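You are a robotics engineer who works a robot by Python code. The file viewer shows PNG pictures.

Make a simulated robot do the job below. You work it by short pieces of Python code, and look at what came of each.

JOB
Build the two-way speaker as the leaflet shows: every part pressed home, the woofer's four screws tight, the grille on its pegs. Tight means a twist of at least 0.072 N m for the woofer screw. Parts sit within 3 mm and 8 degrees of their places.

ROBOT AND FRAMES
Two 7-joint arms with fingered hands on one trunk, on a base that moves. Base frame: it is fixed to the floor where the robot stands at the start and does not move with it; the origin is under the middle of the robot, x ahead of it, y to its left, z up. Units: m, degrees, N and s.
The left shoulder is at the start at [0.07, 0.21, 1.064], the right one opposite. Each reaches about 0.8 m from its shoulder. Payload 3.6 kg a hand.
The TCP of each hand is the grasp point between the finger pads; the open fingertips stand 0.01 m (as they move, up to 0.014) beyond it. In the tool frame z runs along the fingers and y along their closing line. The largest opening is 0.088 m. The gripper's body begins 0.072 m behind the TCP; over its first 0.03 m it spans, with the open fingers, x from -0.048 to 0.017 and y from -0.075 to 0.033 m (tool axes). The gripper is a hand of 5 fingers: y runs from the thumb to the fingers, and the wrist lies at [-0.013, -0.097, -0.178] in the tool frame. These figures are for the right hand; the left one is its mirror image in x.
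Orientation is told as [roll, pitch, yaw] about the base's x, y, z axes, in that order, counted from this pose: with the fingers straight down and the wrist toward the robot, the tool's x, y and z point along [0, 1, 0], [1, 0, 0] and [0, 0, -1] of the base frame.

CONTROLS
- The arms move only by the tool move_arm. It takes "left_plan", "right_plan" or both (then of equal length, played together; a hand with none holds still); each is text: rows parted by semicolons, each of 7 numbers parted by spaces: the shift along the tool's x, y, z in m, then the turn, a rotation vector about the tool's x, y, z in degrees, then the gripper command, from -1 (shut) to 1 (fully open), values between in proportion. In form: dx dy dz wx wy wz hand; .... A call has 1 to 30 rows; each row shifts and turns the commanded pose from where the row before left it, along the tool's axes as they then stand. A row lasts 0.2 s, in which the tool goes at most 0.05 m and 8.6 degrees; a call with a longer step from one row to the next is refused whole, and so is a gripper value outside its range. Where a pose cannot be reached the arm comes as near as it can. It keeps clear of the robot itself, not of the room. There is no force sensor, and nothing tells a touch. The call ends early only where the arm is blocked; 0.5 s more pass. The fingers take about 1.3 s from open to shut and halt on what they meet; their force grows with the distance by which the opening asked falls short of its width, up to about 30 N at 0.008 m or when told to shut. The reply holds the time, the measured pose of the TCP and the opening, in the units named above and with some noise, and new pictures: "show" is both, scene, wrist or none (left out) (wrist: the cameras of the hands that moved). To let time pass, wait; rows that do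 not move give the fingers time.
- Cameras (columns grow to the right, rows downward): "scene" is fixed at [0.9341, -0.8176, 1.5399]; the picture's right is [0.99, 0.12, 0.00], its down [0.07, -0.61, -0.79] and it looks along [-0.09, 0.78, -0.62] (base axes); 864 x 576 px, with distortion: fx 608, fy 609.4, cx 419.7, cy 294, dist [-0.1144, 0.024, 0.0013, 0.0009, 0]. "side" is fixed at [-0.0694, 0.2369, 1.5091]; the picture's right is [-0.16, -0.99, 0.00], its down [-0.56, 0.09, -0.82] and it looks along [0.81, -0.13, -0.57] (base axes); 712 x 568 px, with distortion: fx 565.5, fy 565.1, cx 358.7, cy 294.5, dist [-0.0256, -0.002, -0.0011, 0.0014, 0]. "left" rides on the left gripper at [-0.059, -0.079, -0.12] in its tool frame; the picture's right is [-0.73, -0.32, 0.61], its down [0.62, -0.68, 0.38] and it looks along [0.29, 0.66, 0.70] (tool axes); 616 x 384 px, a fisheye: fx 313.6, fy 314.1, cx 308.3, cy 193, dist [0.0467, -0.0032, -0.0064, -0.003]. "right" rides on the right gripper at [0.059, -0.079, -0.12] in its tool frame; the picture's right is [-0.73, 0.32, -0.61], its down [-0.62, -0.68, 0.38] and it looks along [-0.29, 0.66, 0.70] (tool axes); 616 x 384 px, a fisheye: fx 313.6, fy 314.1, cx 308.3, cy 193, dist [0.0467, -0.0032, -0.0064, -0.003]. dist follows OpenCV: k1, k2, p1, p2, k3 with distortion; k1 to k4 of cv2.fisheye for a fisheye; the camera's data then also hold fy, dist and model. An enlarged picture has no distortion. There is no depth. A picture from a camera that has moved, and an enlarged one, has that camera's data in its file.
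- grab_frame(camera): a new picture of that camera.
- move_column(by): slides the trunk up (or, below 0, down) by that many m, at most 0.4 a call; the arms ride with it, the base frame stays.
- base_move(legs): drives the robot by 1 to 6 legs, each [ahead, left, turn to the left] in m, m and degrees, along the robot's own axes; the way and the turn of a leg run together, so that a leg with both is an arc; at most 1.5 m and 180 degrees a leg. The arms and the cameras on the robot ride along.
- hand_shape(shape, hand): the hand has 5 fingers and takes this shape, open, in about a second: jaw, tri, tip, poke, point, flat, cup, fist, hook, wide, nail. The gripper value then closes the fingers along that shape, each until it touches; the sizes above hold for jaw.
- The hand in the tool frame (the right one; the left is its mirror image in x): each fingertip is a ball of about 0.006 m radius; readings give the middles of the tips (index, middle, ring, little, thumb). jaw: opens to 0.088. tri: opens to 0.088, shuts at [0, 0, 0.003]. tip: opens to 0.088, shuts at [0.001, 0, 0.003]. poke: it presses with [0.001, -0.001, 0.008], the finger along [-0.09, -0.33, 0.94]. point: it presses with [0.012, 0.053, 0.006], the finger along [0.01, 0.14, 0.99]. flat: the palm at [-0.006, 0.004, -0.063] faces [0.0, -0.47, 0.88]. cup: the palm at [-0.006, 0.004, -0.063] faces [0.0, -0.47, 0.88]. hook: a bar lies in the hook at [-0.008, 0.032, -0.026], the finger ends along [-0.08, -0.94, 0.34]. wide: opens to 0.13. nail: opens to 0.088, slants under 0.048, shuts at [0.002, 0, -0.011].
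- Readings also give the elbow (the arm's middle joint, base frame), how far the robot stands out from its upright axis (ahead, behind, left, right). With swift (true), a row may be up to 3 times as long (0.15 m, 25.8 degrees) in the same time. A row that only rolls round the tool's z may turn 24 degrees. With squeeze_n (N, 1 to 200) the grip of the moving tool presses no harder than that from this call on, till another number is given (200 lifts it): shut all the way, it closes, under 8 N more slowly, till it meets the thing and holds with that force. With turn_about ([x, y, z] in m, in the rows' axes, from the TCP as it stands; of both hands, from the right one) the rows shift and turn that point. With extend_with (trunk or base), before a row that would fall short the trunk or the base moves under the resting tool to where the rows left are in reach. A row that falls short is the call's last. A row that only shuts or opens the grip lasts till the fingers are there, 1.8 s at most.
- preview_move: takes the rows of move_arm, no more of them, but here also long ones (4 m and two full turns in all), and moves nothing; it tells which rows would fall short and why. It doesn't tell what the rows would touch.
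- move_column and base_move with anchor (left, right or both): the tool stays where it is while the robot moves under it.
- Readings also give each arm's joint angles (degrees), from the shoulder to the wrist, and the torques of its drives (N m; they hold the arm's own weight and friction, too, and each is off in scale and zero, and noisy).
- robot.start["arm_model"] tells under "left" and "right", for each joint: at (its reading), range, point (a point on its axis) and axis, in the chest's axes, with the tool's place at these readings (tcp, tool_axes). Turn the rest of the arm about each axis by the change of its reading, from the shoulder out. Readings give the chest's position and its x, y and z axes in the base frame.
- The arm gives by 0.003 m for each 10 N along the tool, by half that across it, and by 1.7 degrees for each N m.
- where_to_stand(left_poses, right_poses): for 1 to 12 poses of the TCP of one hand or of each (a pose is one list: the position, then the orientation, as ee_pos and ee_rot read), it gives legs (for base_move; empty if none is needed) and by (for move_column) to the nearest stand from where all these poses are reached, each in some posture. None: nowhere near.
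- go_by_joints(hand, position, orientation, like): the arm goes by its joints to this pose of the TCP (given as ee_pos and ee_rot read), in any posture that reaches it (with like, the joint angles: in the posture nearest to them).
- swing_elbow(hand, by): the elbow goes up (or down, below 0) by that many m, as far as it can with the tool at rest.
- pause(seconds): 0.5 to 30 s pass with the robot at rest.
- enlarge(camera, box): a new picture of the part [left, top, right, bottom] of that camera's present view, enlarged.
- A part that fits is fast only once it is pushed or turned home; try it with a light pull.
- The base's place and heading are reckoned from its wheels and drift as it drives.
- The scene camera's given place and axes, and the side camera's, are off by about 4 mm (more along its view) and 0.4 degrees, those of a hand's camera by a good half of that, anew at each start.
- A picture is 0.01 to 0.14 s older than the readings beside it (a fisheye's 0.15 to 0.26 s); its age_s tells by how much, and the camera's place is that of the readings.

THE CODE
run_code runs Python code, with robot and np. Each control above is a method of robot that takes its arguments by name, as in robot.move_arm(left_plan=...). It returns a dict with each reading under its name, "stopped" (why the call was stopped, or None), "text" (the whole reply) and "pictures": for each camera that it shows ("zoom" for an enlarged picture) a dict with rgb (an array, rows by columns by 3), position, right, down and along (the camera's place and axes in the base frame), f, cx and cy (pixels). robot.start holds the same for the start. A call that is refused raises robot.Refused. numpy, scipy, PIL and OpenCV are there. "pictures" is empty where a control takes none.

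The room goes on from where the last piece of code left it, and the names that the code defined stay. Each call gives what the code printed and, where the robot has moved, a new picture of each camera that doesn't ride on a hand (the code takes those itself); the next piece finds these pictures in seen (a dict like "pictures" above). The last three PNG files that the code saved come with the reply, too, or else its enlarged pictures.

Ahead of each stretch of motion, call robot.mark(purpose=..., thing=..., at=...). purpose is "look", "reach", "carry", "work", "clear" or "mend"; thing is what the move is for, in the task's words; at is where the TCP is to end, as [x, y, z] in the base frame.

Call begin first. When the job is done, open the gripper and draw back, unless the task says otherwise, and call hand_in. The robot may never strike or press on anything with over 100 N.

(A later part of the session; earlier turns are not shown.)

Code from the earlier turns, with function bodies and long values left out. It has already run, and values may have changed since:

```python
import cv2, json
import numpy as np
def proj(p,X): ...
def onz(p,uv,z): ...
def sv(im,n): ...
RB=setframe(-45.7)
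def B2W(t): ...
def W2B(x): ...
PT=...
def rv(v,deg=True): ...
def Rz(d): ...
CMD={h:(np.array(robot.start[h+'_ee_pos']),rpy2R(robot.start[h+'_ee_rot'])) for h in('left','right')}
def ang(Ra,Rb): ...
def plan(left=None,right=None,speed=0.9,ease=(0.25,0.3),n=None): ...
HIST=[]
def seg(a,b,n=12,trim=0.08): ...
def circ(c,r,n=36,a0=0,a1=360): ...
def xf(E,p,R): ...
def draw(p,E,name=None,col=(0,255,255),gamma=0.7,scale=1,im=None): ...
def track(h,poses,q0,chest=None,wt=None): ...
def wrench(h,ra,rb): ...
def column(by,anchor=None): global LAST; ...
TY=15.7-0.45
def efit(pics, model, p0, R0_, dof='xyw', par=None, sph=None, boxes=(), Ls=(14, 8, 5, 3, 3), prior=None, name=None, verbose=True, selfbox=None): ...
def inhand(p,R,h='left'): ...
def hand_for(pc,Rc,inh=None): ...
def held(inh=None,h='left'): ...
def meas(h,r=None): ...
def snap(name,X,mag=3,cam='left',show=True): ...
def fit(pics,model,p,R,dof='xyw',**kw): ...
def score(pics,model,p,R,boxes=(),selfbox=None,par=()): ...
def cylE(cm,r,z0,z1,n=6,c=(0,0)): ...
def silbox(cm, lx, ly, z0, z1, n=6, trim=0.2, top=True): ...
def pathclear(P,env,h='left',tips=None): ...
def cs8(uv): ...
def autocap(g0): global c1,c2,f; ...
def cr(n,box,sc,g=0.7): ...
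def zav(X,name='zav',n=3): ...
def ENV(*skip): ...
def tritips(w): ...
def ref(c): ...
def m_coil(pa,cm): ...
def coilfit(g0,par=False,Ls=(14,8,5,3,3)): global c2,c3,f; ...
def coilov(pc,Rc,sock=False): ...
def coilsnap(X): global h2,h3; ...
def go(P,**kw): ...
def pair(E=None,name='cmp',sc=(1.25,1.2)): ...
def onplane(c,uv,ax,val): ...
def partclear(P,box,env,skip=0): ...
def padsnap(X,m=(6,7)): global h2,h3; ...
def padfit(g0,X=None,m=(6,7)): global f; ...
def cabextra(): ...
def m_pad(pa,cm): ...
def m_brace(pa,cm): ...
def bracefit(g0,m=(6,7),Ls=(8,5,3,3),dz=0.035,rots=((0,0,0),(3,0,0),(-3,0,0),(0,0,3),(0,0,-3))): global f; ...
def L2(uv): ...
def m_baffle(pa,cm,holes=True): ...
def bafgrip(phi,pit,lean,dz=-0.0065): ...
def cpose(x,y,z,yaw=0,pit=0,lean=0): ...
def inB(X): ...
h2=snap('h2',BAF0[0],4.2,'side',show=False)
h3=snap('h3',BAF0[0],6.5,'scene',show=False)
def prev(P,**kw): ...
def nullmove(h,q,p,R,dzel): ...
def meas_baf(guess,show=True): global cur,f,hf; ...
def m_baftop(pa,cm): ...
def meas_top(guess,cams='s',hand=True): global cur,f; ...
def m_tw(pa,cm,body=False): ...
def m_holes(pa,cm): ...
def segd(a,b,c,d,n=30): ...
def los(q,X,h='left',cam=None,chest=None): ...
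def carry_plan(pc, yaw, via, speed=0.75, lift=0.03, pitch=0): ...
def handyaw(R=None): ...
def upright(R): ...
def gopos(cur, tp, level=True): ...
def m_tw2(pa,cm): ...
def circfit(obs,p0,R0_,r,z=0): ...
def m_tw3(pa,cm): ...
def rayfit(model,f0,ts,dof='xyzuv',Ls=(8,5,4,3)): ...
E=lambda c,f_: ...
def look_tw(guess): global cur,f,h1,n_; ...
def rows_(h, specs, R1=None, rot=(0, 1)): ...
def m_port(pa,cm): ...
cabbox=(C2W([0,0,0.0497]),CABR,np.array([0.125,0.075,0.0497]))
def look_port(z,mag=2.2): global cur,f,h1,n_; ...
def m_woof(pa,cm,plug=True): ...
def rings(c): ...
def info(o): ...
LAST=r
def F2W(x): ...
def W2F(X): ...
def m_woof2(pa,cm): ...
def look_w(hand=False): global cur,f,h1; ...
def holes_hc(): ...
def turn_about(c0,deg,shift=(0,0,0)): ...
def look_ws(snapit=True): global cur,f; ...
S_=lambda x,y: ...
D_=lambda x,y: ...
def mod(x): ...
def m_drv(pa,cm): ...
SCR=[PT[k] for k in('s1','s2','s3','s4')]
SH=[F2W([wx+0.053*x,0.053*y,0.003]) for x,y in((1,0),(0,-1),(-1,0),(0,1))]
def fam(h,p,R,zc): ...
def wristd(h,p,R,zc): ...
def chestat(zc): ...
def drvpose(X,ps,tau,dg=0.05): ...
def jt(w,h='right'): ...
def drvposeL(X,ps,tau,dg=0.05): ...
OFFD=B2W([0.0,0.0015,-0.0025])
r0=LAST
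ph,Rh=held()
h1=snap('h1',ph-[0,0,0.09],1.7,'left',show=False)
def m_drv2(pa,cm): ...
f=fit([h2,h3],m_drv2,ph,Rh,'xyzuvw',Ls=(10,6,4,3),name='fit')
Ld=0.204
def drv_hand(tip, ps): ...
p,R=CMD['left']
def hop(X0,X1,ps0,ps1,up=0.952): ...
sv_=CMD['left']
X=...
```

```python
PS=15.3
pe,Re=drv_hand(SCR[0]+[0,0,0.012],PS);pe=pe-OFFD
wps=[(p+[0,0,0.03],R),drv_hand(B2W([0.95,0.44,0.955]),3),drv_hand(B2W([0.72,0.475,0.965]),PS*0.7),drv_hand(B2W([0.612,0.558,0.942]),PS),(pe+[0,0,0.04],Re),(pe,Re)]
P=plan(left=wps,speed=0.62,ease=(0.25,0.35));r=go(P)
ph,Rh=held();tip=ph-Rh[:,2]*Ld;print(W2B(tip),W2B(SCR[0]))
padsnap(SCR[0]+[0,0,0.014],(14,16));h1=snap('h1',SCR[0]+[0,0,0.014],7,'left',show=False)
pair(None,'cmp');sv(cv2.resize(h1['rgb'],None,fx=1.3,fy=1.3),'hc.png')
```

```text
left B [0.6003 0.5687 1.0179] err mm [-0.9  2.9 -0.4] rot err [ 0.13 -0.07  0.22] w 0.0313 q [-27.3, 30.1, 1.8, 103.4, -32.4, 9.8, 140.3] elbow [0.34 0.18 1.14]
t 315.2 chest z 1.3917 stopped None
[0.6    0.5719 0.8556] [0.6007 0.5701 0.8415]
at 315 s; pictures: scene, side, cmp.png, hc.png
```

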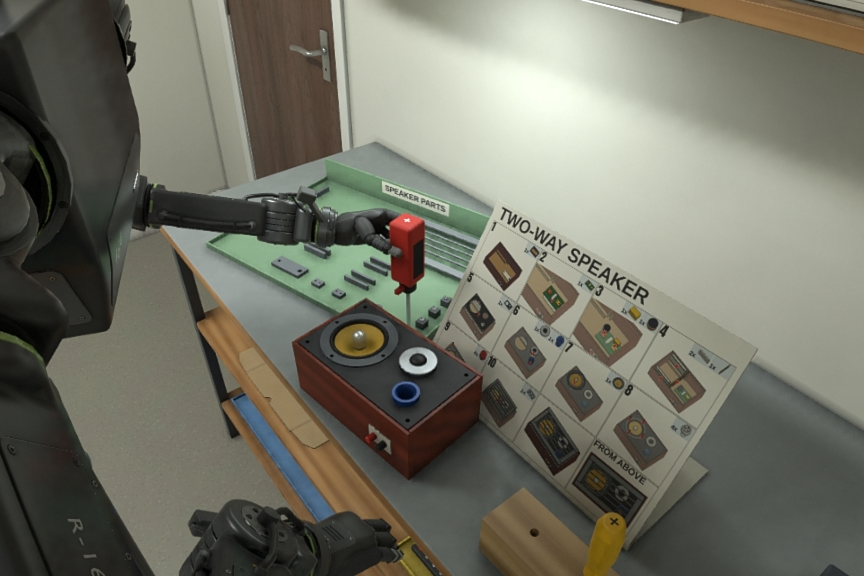

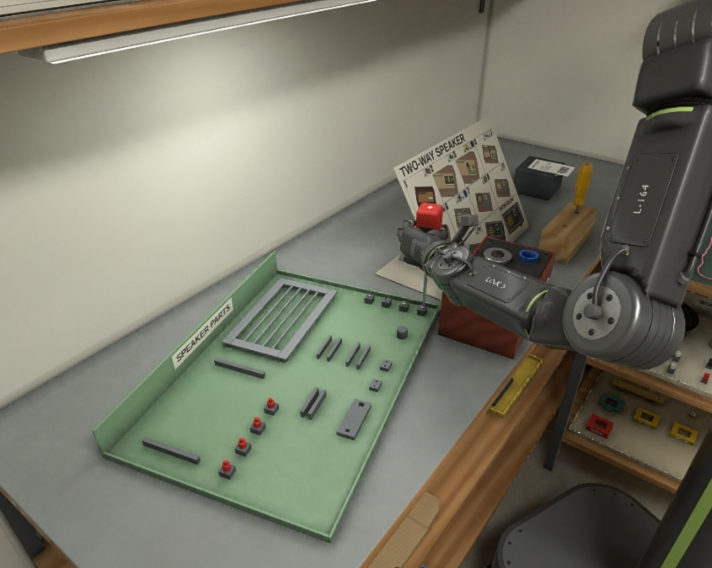

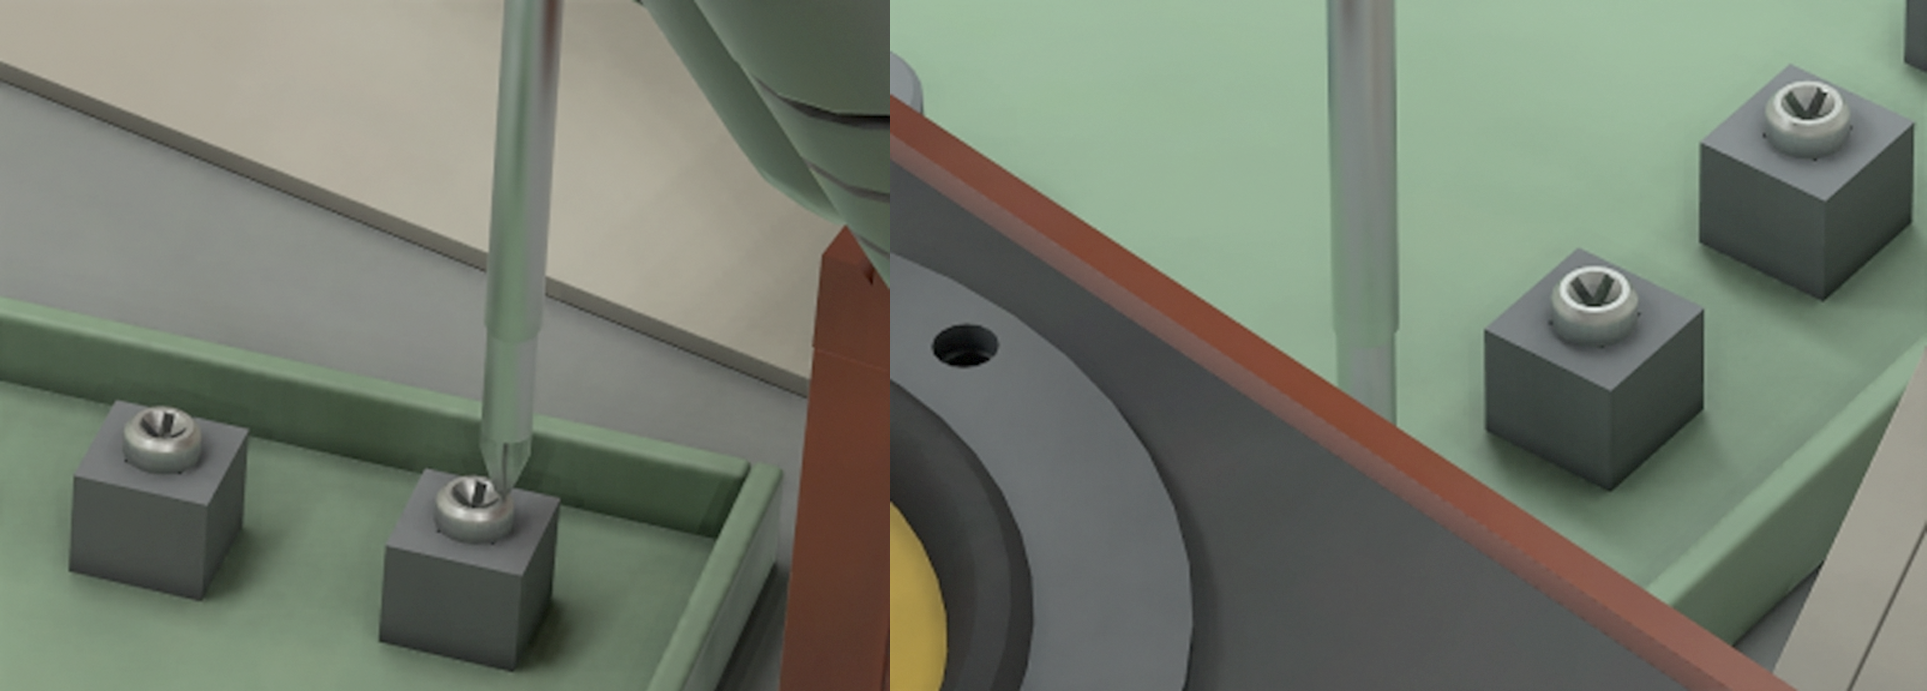

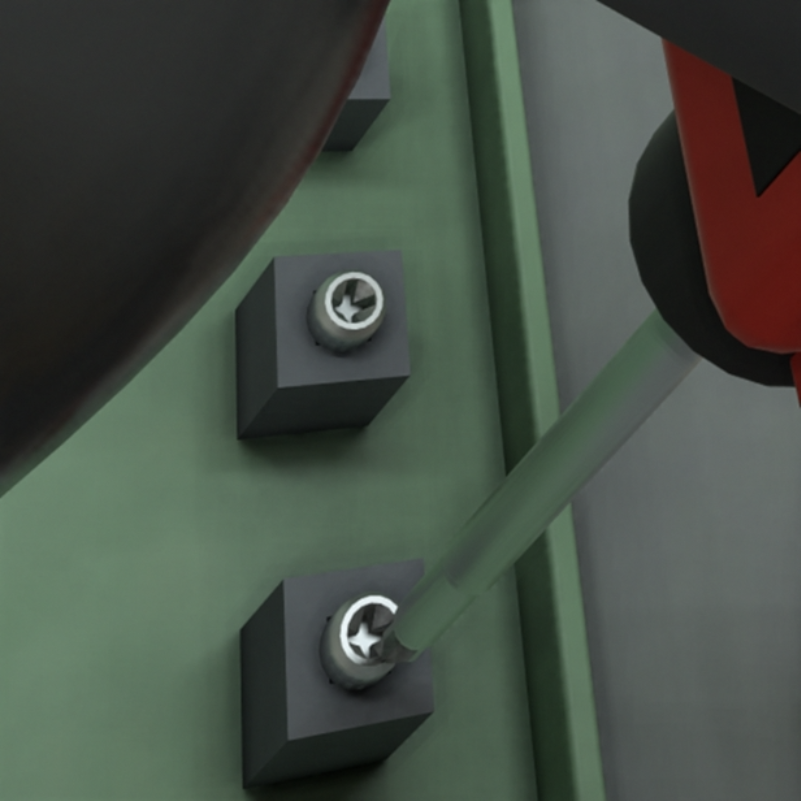

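```python
hz2,hz3=h2,h3
padsnap(ph-[0,0,0.10],(3.3,3.3));hb2,hb3=h2,h3;h2,h3=hz2,hz3
def m_drv2(pa,cm): return np.vstack([m_drv([],cm),cylE(cm,0.003,-0.192,-0.145,14)])
f=fit([hb2,hb3],m_drv2,ph,Rh,'xyzuvw',Ls=(12,8,5,3),name='fit',boxes=[cabbox]);print(W2B(f[0]-ph),ang(f[1],Rh))
def m_shaft(pa,cm): return cylE(cm,0.003,-0.194,-0.160,20)
f2=fit([h2,h3],m_shaft,f[0],f[1],'xy',Ls=(14,8,5,3),name='fit2',boxes=[cabbox])
def zalong(c,uv,pose):
    zs=np.linspace(-0.24,-0.15,901);U=proj(c,pose[0]+np.outer(zs,pose[1][:,2]));k=np.linalg.norm(U-uv,axis=1).argmin();return zs[k],np.linalg.norm(U[k]-uv)
for nm,uv in(('tip',(503,497)),('cone',(506,438)),('step',(514,331))): print(nm,zalong(h2,np.array(uv)/1.25,f2))
print('head',W2B(onz(h2,np.array([474,492])/1.25,0.8414)),W2B(SCR[0]))
```

```text
B [0.6008 0.5701 1.0615] rot [-0.68 -0.31 15.65] par [] n [28, 96] med|r| 0.44 in 0.95 sd [0.16 0.32 0.18 2.33 1.65 7.2 ]
[ 0.001  -0.0013  0.0019] 0.8238200673535614
B [0.6013 0.5703 1.0615] rot [-0.68 -0.31 15.65] par [] n [19, 29] med|r| 0.25 in 0.90 sd [0.03 0.04]
tip (np.float64(-0.2208), np.float64(4.1269360926767655))
cone (np.float64(-0.2124), np.float64(3.3859629063793095))
step (np.float64(-0.1973), np.float64(4.098119749088219))
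head [0.6015 0.5704 0.8414] [0.6007 0.5701 0.8415]
at 315 s; pictures: fit.png, fit2.png
```

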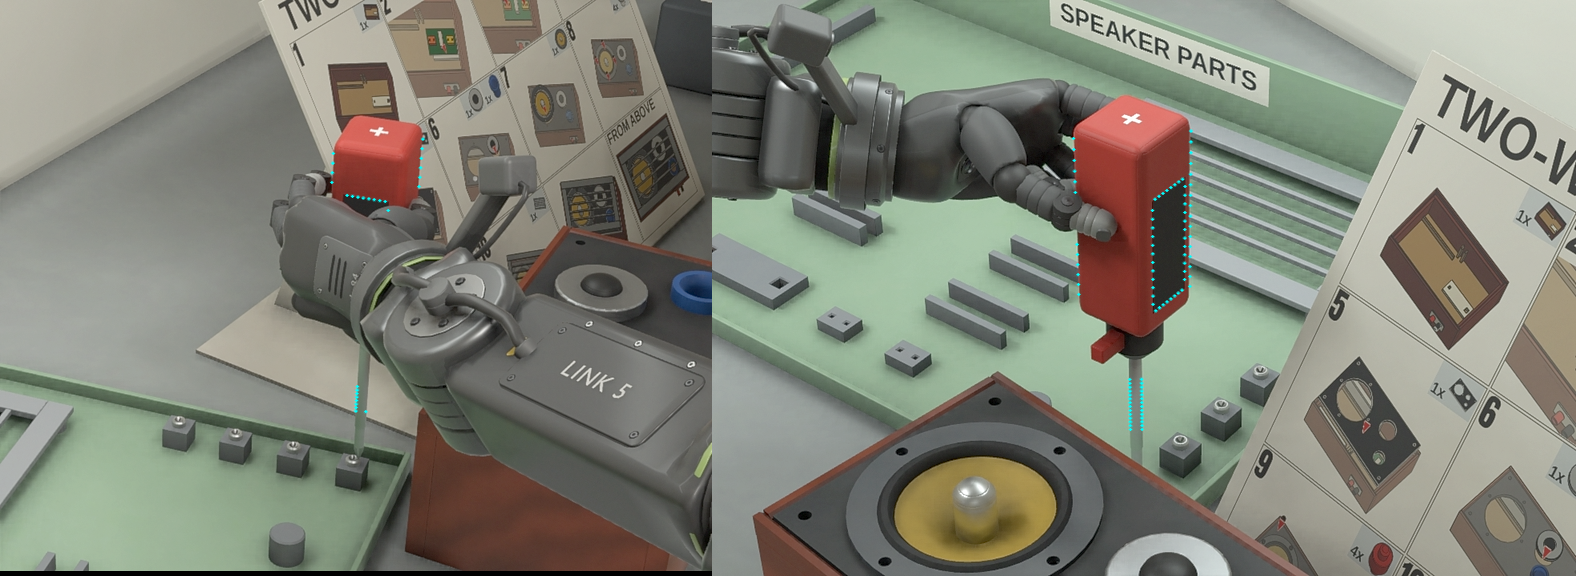

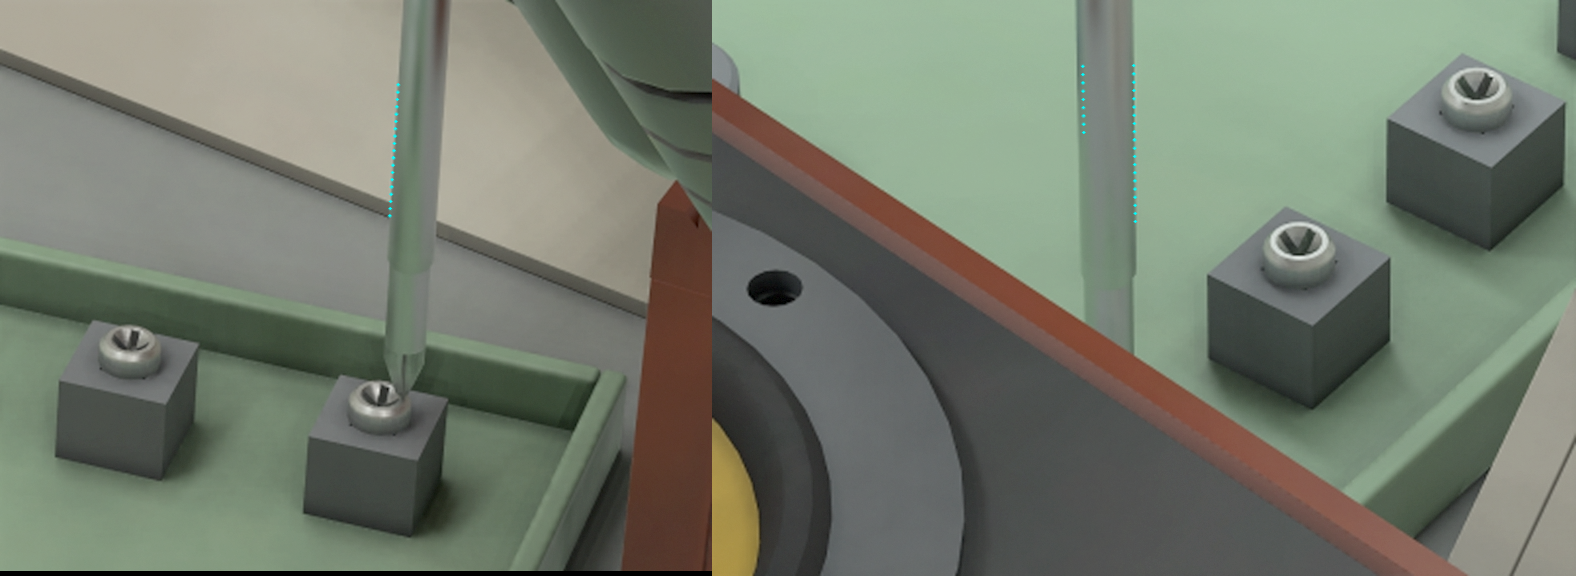

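```python
def coneE(cm,r0,z0,r1,z1,n=6,trim=0.12):
    a=np.arctan2(cm[1],cm[0]);out=[]
    for s in(-1,1):
        d=np.array([np.cos(a+s*np.pi/2),np.sin(a+s*np.pi/2)]);out.append(seg((*(d*r0),z0),(*(d*r1),z1),n,trim))
    return np.vstack(out)
def m_bit(pa,cm):
    # origin at the tip
    rs,rb,hc=pa if len(pa) else BTP
    return np.vstack([cylE(cm,rs,0.026,0.062,16),cylE(cm,rb,hc+0.001,0.021,8),coneE(cm,rb,hc,0.0005,0,6)])
BTP=[0.0033,0.0028,0.0080]
tip0=f2[0]-f2[1][:,2]*0.2205+B2W([-0.0003,-0.0005,0])
for c in(h2,h3): c['sph0']=c['sph'];
fb_=efit([h2,h3],m_bit,tip0,f[1],'xyz',par=BTP,sph=None,boxes=[cabbox],Ls=(6,4,3,3),prior=[0.02]*3+[0.001,0.001,1e-5],name='fit')
BTP=list(fb_[2]);print('Ld',(f[0]-fb_[0])@f[1][:,2],'tip-screw',W2B(fb_[0]-SCR[0]))
def m_hold(pa,cm):
    s,hh,rh,rt=pa if len(pa) else HOP
    return np.vstack([silbox(cm,s,s,-0.0142-hh,-hh,n=6,trim=0.1,top=True),circ((0,0,0),rt,14),cylE(cm,rh,-hh+0.0003,-0.0012,3)])
HOP=[0.0145,0.0035,0.0042,0.0026]
padsnap((SCR[1]+SCR[2])/2+[0,0,-0.003],(9,10))
SCRF=[]
for k in(1,2,3):
    ff=fit([h2,h3],m_hold,SCR[k],RB@Rz(TY),'xyz',par=HOP,Ls=(6,4,3,3),prior=[0.02]*3+[0.002,0.002,0.001,0.001],name='fit2' if k==1 else None);SCRF.append(ff);print(W2B(ff[0]-SCR[k]))
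```

```text
B [0.6032 0.5677 0.84  ] rot [-0.68 -0.31 15.65] par [0.0033 0.0029 0.008 ] n [60, 41] med|r| 0.31 in 0.93 sd [0.03 0.03 0.32 0.02 0.04 0.01]
Ld 0.22156694397537477 tip-screw [ 0.0024 -0.0024 -0.0015]
B [0.591  0.6066 0.8415] rot [ 0.    0.   15.25] par [0.0163 0.0039 0.0042 0.0028] n [73, 74] med|r| 0.45 in 0.90 sd [0.04 0.06 0.11 0.07 0.12 0.18 0.07]
[0.0001 0.0001 0.0002]
B [0.581  0.6433 0.8415] rot [ 0.    0.   15.25] par [0.0163 0.0038 0.0042 0.0028] n [74, 74] med|r| 0.39 in 0.89 sd [0.04 0.05 0.09 0.06 0.11 0.14 0.07]
[ 0.0002 -0.      0.0001]
B [0.5711 0.68   0.8416] rot [ 0.    0.   15.25] par [0.0164 0.0038 0.0043 0.0027] n [73, 63] med|r| 0.37 in 0.92 sd [0.05 0.05 0.1  0.07 0.12 0.14 0.08]
[ 0.0002 -0.0002  0.0002]
at 315 s; pictures: fit.png, fit2.png
```

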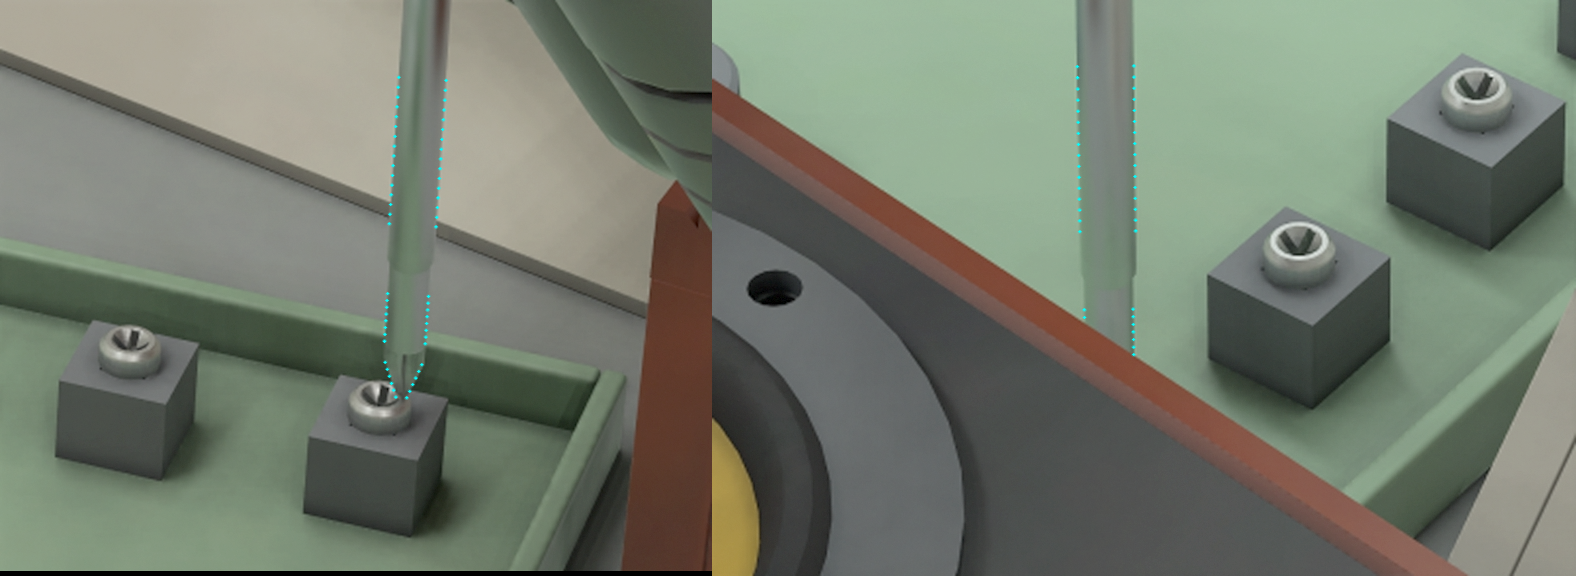

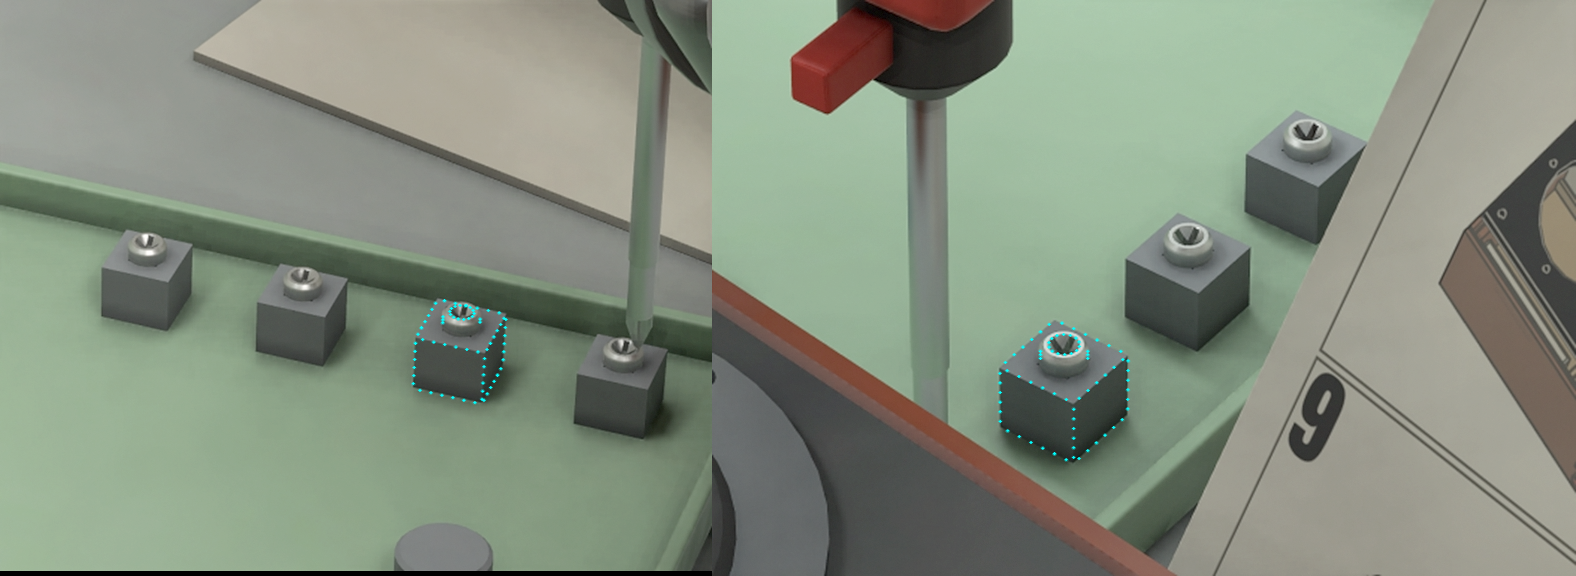

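```python
for k in(1,2,3): SCR[k]=SCRF[k-1][0].copy()
SCR[0]=2*SCR[1]-SCR[2];HOP=list(SCRF[0][2]);Ld=0.2208;BTP=[0.0033,0.0029,0.0078]
INH=inhand(*f[:2])
def look_d(X,name='fit',mag=(14,16),screw=False,body=True):
    # driver pose: tilt from the body, tip from the zoomed shaft
    global DP,TIP,h2,h3,INH,hb2,hb3
    ph,Rh=held()
    if body:
        padsnap(ph-[0,0,0.11],(3.3,3.3));hb2,hb3=h2,h3
        def md(pa,cm): return np.vstack([m_drv([],cm),cylE(cm,0.0033,-0.195,-0.142,16)])
        ph,Rh=fit([hb2,hb3],md,ph,Rh,'xyzuvw',Ls=(10,6,4,3),boxes=[cabbox],verbose=False)
    t0=ph-Rh[:,2]*Ld
    padsnap(t0+[0,0,0.012 if not screw else 0.006],mag)
    def mb(pa,cm):
        rs,rb,hc=BTP;return np.vstack([cylE(cm,rs,0.025,0.05,14),cylE(cm,rb,hc+0.001,0.021,10)])
    ft=efit([h2,h3],mb,t0,Rh,'xy',sph=None,boxes=[cabbox],Ls=(8,5,3,3),verbose=False)
    TIP=ft[0];DP=(TIP+Rh[:,2]*Ld,Rh);INH=inhand(*DP)
    tl=W2B(Rh[:,2]);print('tip-target mm',np.round(W2B(TIP-X)*1000,2),'(zoom corr',np.round(W2B(TIP-t0)*1000,2),') lean deg',np.round(np.degrees(tl[:2]),2),'yaw %.1f'%(handyaw(Rh)))
    Ef=lambda c:np.vstack([xf(m_bit([],(c['position']-TIP)@Rh),TIP,Rh),xf(circ((0,0,0),0.0028,16),np.array(X),RB)])
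    a=draw(h2,Ef(h2),scale=1.25);b=draw(h3,Ef(h3),scale=1.2);H=min(a.shape[0],b.shape[0]);sv(np.hstack([a[:H],b[:H]]),name+'.png')
def tipgoal(Xt,level=True,pivot=None):
    # hand command that brings the measured tip to Xt, the driver upright
    Ra=DP[1];D=(upright(Ra)@Ra.T) if level else np.eye(3);pc,Rc=CMD['left'];pm=meas('left')[0]
    return pc+(np.array(Xt)+D@(pm-TIP))-pm,D@Rc
robot.mark(purpose='reach',thing='first screw, with the bit',at=[float(x) for x in SCR[0]+[0,0,0.175]])
p,R=CMD['left']
P=plan(left=[(p+[0,0,0.005],R),(p+B2W([-0.0018,0.0018,0.0062]),R)],n=4);r=go(P)
look_d(SCR[0])
```

```text
left B [0.5976 0.5701 1.0228] err mm [-1.8  2.5 -1.7] rot err [-0.07  0.13  0.25] w 0.0313 q [-27.7, 31.3, 1.8, 104.4, -31.8, 8.9, 140.9] elbow [0.33 0.18 1.15]
t 316.5 chest z 1.3915 stopped None
tip-target mm [-0.48 -0.6   2.68] (zoom corr [ 0.42 -0.06  0.  ] ) lean deg [-0.3   0.49] yaw 15.7
at 316 s; pictures: scene, side, fit.png
```

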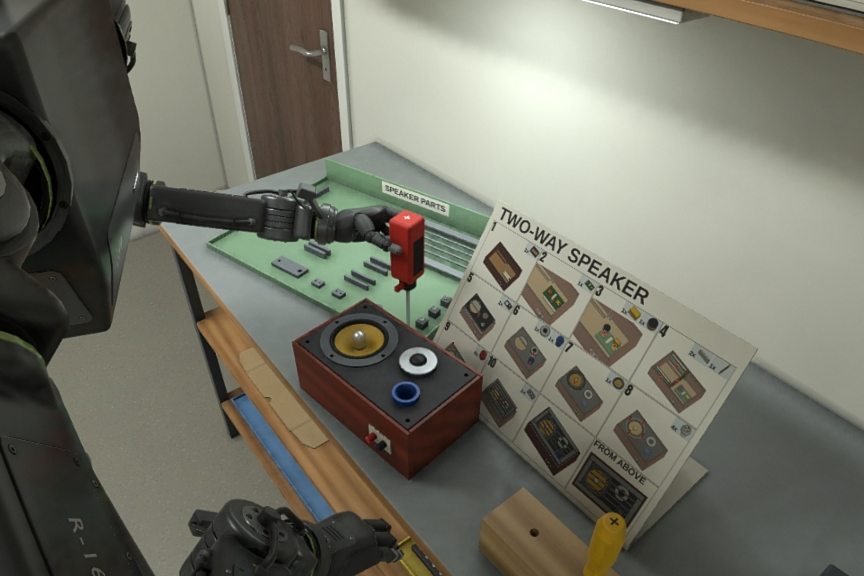

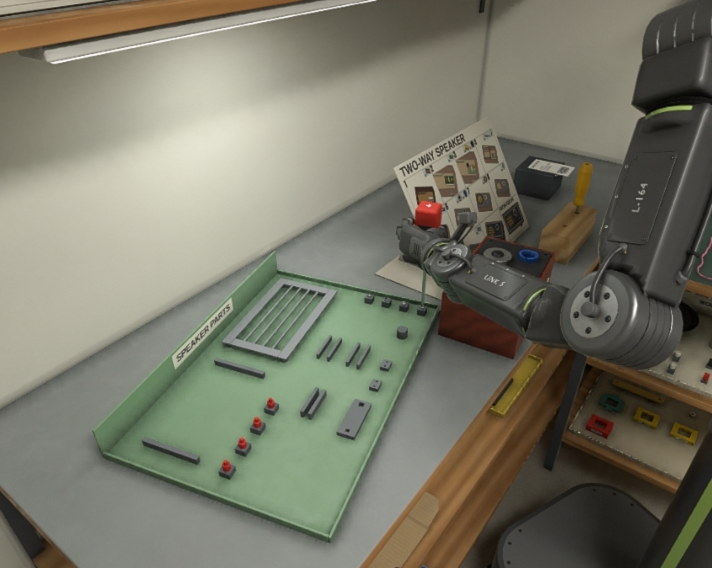

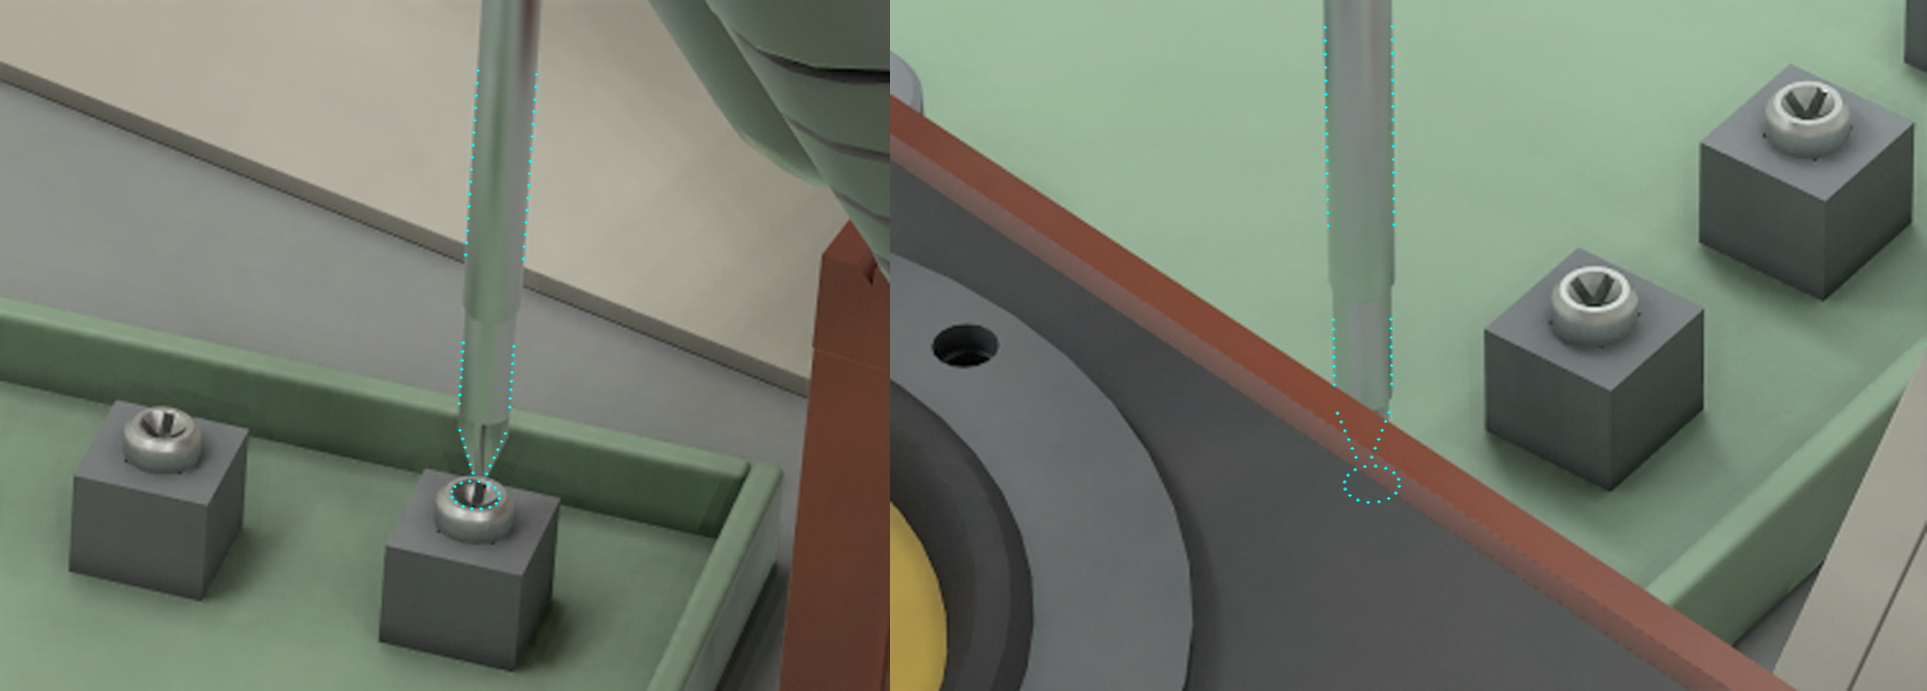

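```python
r0=LAST;p,R=CMD['left']
P=plan(left=[(p+B2W([0.0002,0.0003,-0.008]),R)],n=5);r=go(P);print(wrench('left',r0,LAST))
look_d(SCR[0])
h1=snap('h1',SCR[0]+[0,0,0.014],7,'left',show=False);sv(cv2.resize(h1['rgb'],None,fx=1.3,fy=1.3),'hc.png')
```

```text
left B [0.5995 0.5709 1.0148] err mm [-0.   3.  -1.7] rot err [0.11 0.1  0.23] w 0.0313 q [-27.0, 30.1, 1.7, 102.7, -32.0, 10.1, 140.0] elbow [0.34 0.18 1.14]
t 317.8 chest z 1.3916 stopped None
(array([ 1.0549, -1.9428, -4.6418]), array([ 0.8441, -0.4775,  0.8109]))
tip-target mm [-0.28  0.37 -3.79] (zoom corr [0.3  0.07 0.  ] ) lean deg [-0.16  0.44] yaw 15.7
at 318 s; pictures: scene, side, fit.png, hc.png
```

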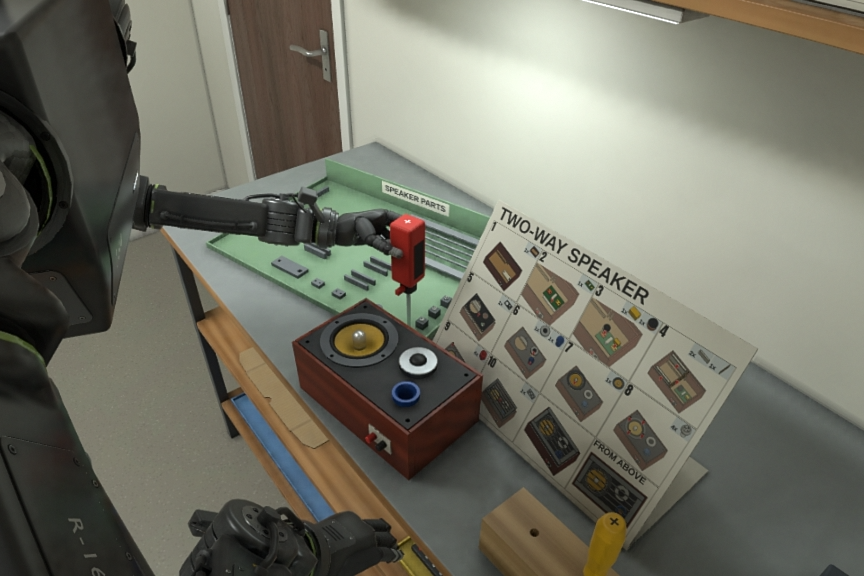

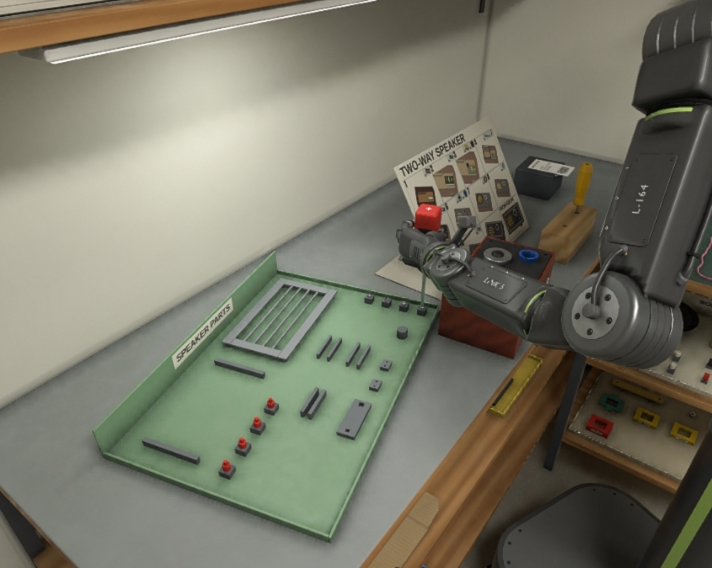

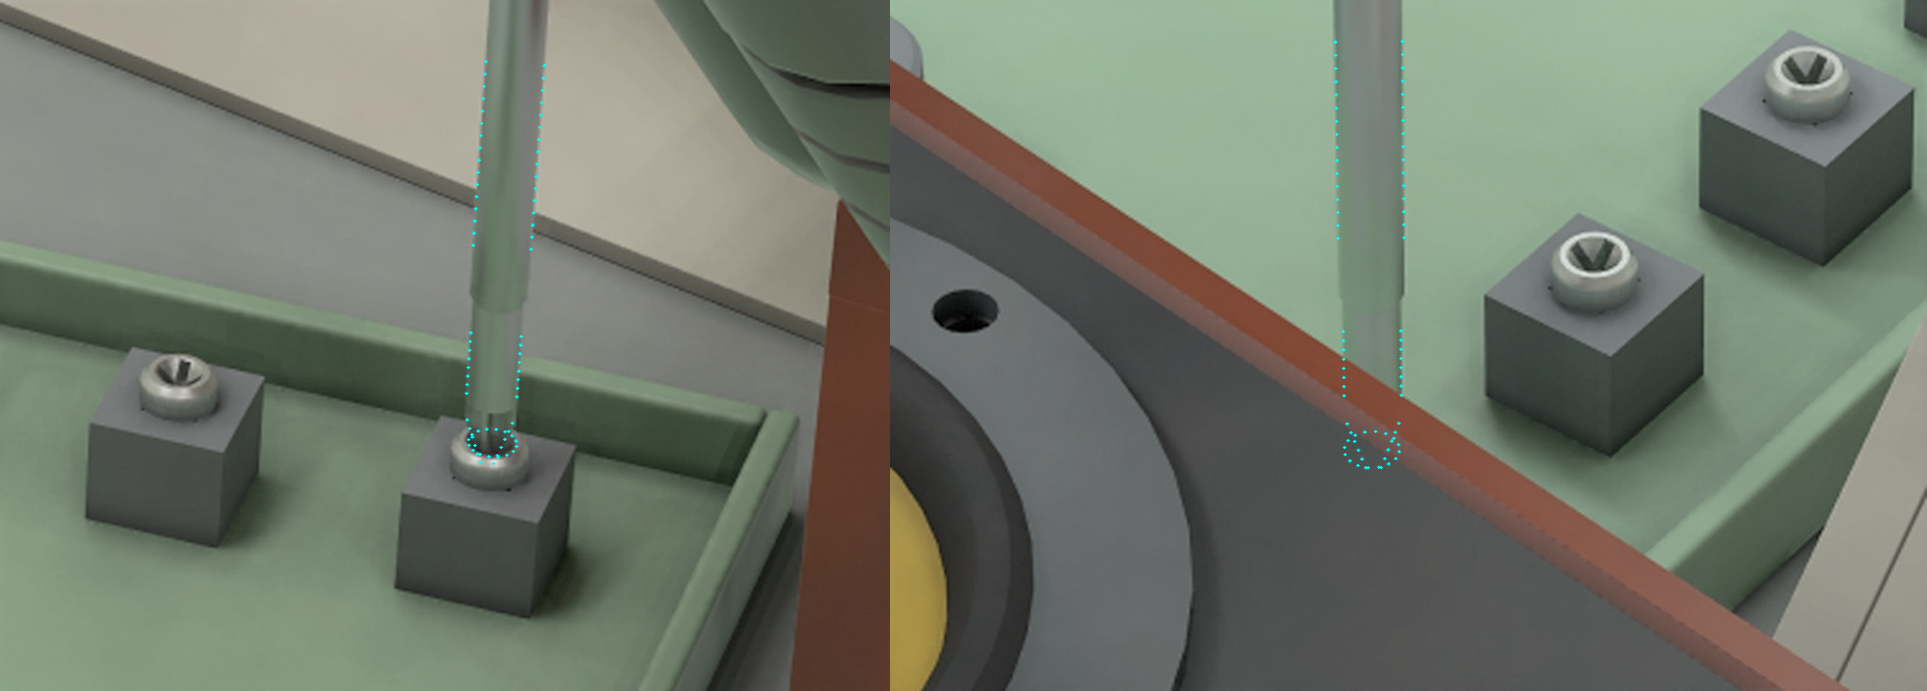

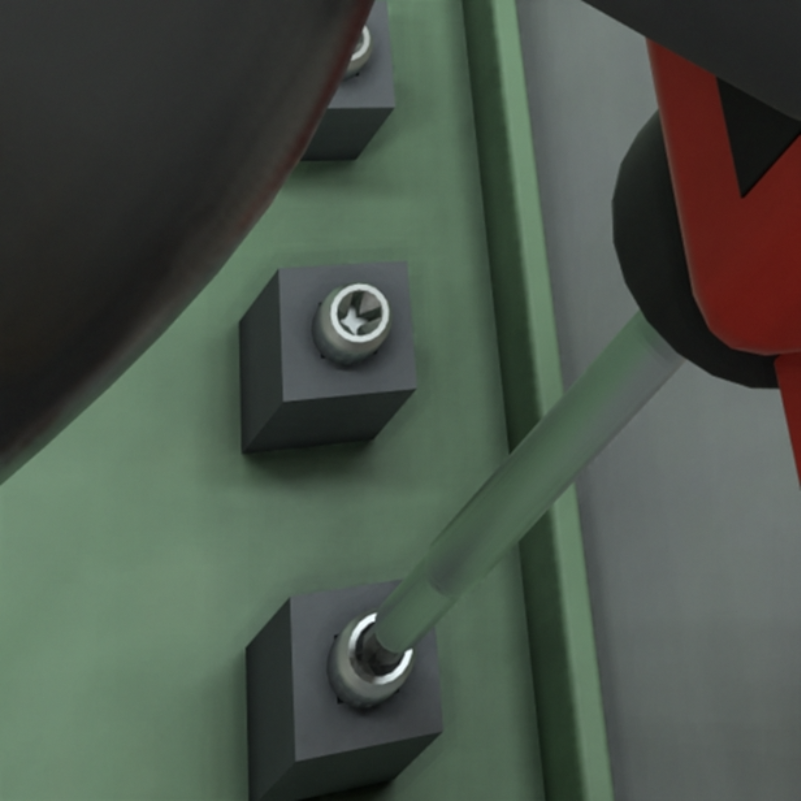

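```python
robot.mark(purpose='carry',thing='first woofer screw',at=[float(x) for x in SH[0]+[0,0,0.185]])
p,R=CMD['left']
P=plan(left=[(p+B2W([0.0005,0,0.009]),R)],n=4);r=go(P)
look_d(SCR[0],screw=True)
h1=snap('h1',SCR[0]+[0,0,0.014],7,'left',show=False);sv(cv2.resize(h1['rgb'],None,fx=1.3,fy=1.3),'hc.png')
```

```text
left B [0.5989 0.5708 1.0232] err mm [-1.2  3.  -2.2] rot err [0.   0.09 0.26] w 0.0311 q [-27.7, 31.5, 1.6, 104.6, -31.4, 8.6, 140.6] elbow [0.33 0.18 1.15]
t 319.2 chest z 1.3916 stopped None
tip-target mm [5.8  0.41 3.66] (zoom corr [ 0.46 -0.14  0.  ] ) lean deg [-1.98  0.17] yaw 15.4
at 319 s; pictures: scene, side, fit.png, hc.png
```

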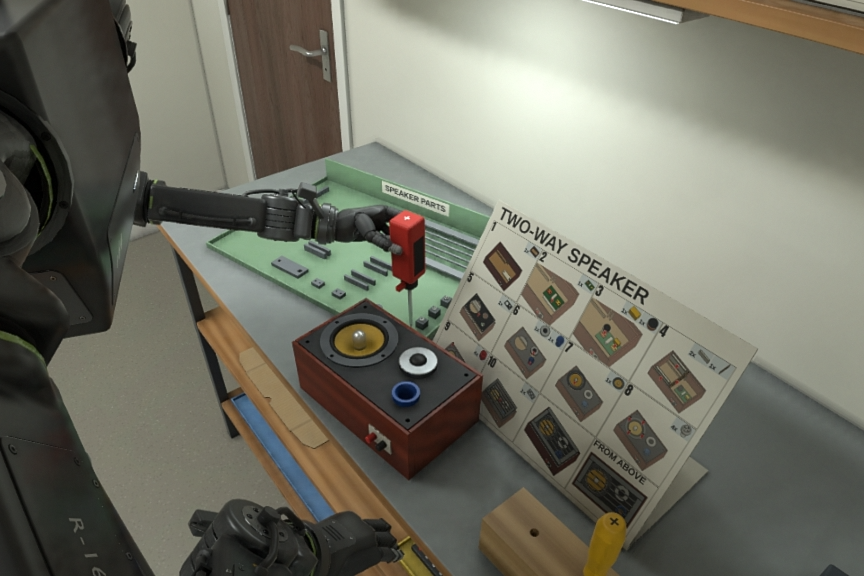

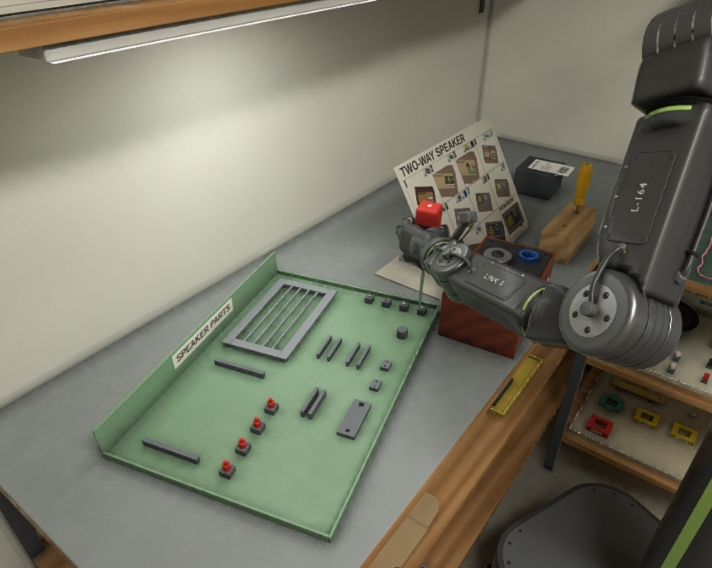

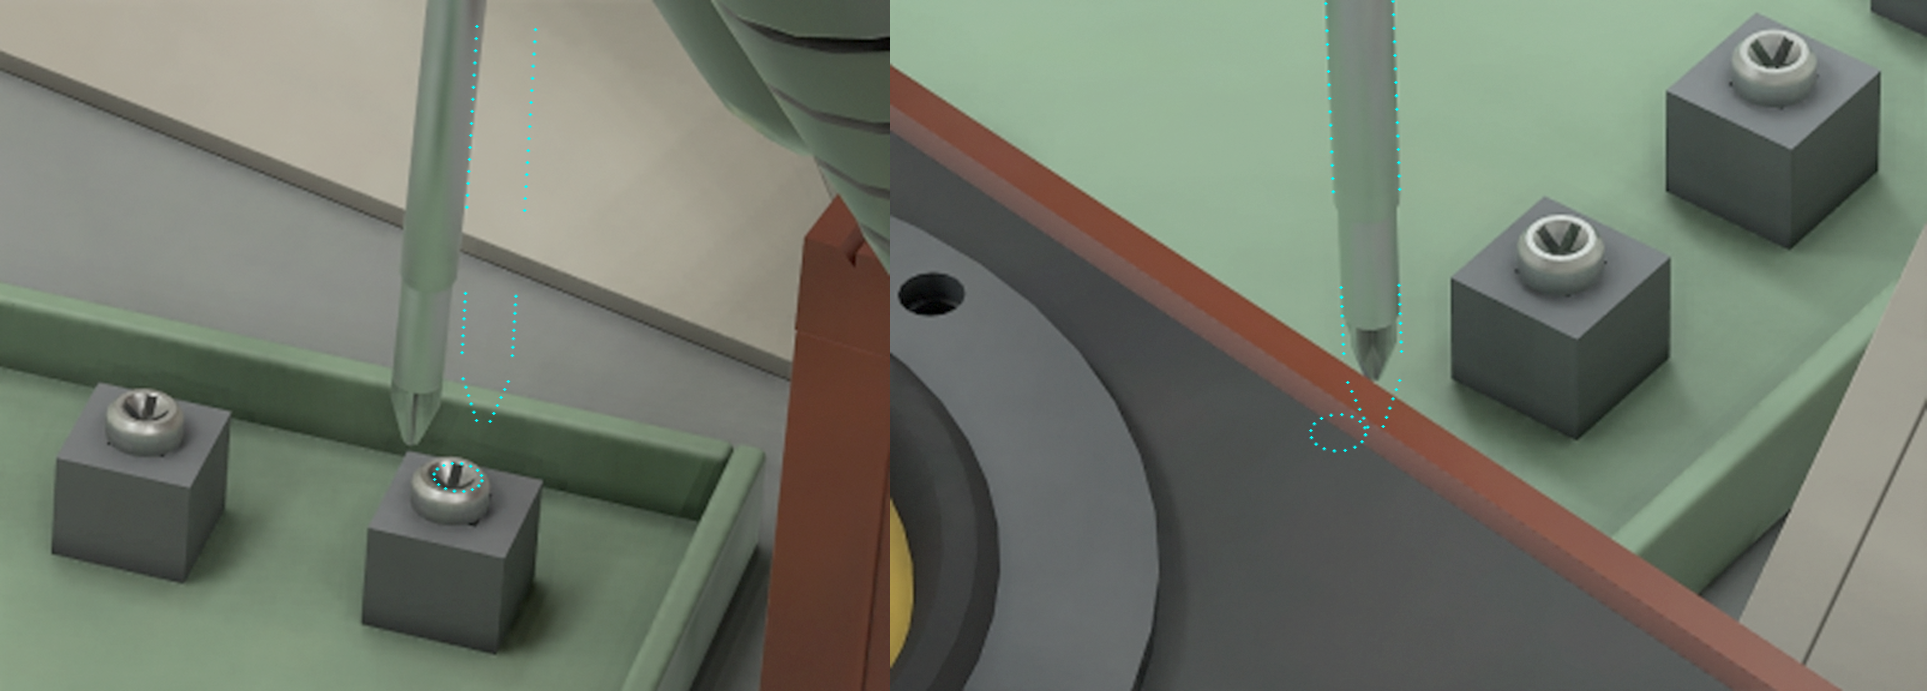

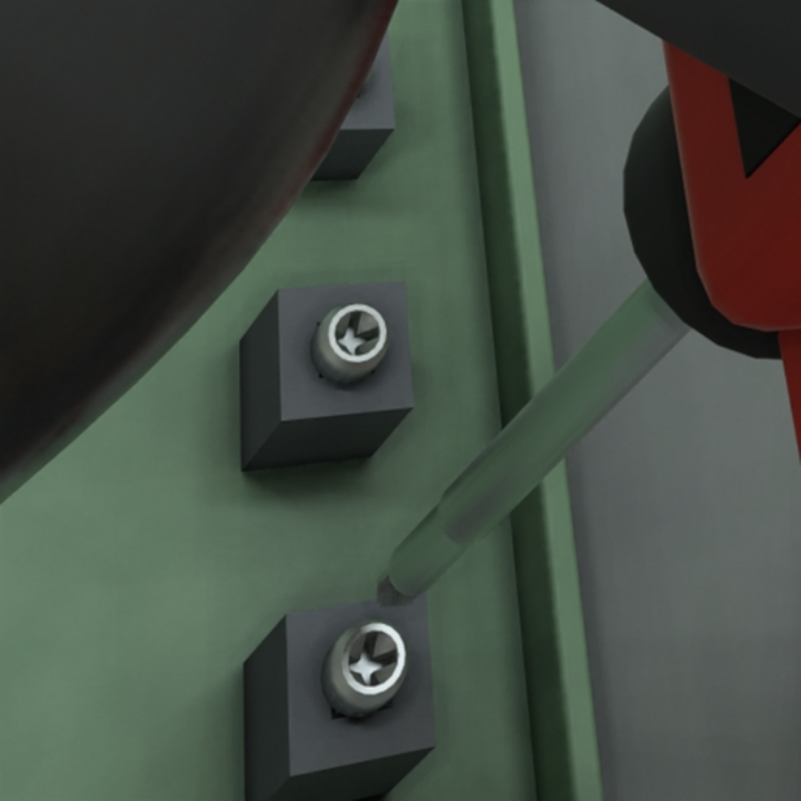

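```python
for r_ in HIST[-6:]: print(r_['time_s'],r_['left_width'],r_['left_fingertips'][0],r_['left_fingertips'][1],r_['left_fingertips'][4])
def md(pa,cm): return np.vstack([m_drv([],cm),cylE(cm,0.0033,-0.195,-0.142,16)])
ph,Rh=meas('left');G=ph+Rh@[0,0,0.003]
def drvfit(pics,tilts=((0,0),(2,0),(-2,0),(0,2),(0,-2)),name=None):
    ph,Rh=meas('left');G=ph+Rh@[0,0,0.003];p0,R0d=held();res=[]
    for a,b in tilts:
        D=rv(RB@[a,b,0]);
        try: ff=fit(pics,md,G+D@(p0-G),D@R0d,'xyzuvw',Ls=(10,6,4,3),boxes=[cabbox],verbose=False)
        except Exception as e: continue
        res.append((score(pics,md,ff[0],ff[1],[cabbox],None,()),ff))
    res.sort(key=lambda x:-x[0]);print('sc',[round(float(x[0]),2) for x in res],end=' ')
    return fit(pics,md,*res[0][1],'xyzuvw',Ls=(3,3),boxes=[cabbox],name=name,verbose=False)
ff=drvfit([hb2,hb3],((0,0),(2,0),(3,0),(2,-2),(2,2)),name='fit')
print(np.degrees(W2B(ff[1][:,2])[:2]),W2B(ff[0]-ff[1][:,2]*Ld-SCR[0])*1000,handyaw(ff[1]))
c=snap('gz',G,10,'scene',show=False);d=snap('gz2',G,10,'side',show=False);e=snap('gz3',G,3.5,'left',show=False)
sv(np.hstack([c['rgb'][:571,150:750],d['rgb'][:571],e['rgb'][:571]]),'ov.png')
```

```text
308.9 0.0327 [-0.0062, 0.0248, 0.0029] [0.0077, 0.0244, 0.003] [-0.0004, -0.024, 0.002]
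310.0 0.0317 [-0.0062, 0.0248, 0.0029] [0.0067, 0.0237, 0.0031] [-0.0004, -0.024, 0.002]
315.2 0.0313 [-0.0083, 0.0237, 0.0029] [0.0067, 0.0237, 0.0031] [-0.0008, -0.0238, 0.0035]
316.5 0.0313 [-0.0075, 0.0238, 0.0027] [0.0084, 0.0243, 0.0027] [-0.0002, -0.0238, 0.0027]
317.8 0.0313 [-0.0075, 0.0238, 0.0027] [0.0084, 0.0243, 0.0027] [-0.0002, -0.0238, 0.0027]
319.2 0.0311 [-0.0075, 0.0238, 0.0027] [0.0084, 0.0243, 0.0027] [0.0013, -0.0236, 0.0016]
sc [0.89, 0.89, 0.76, 0.43, 0.42] [ 0.0665 -1.3223] [-1.8748  5.8492  2.2131] 15.49753751943183
at 319 s; pictures: fit.png, ov.png
```

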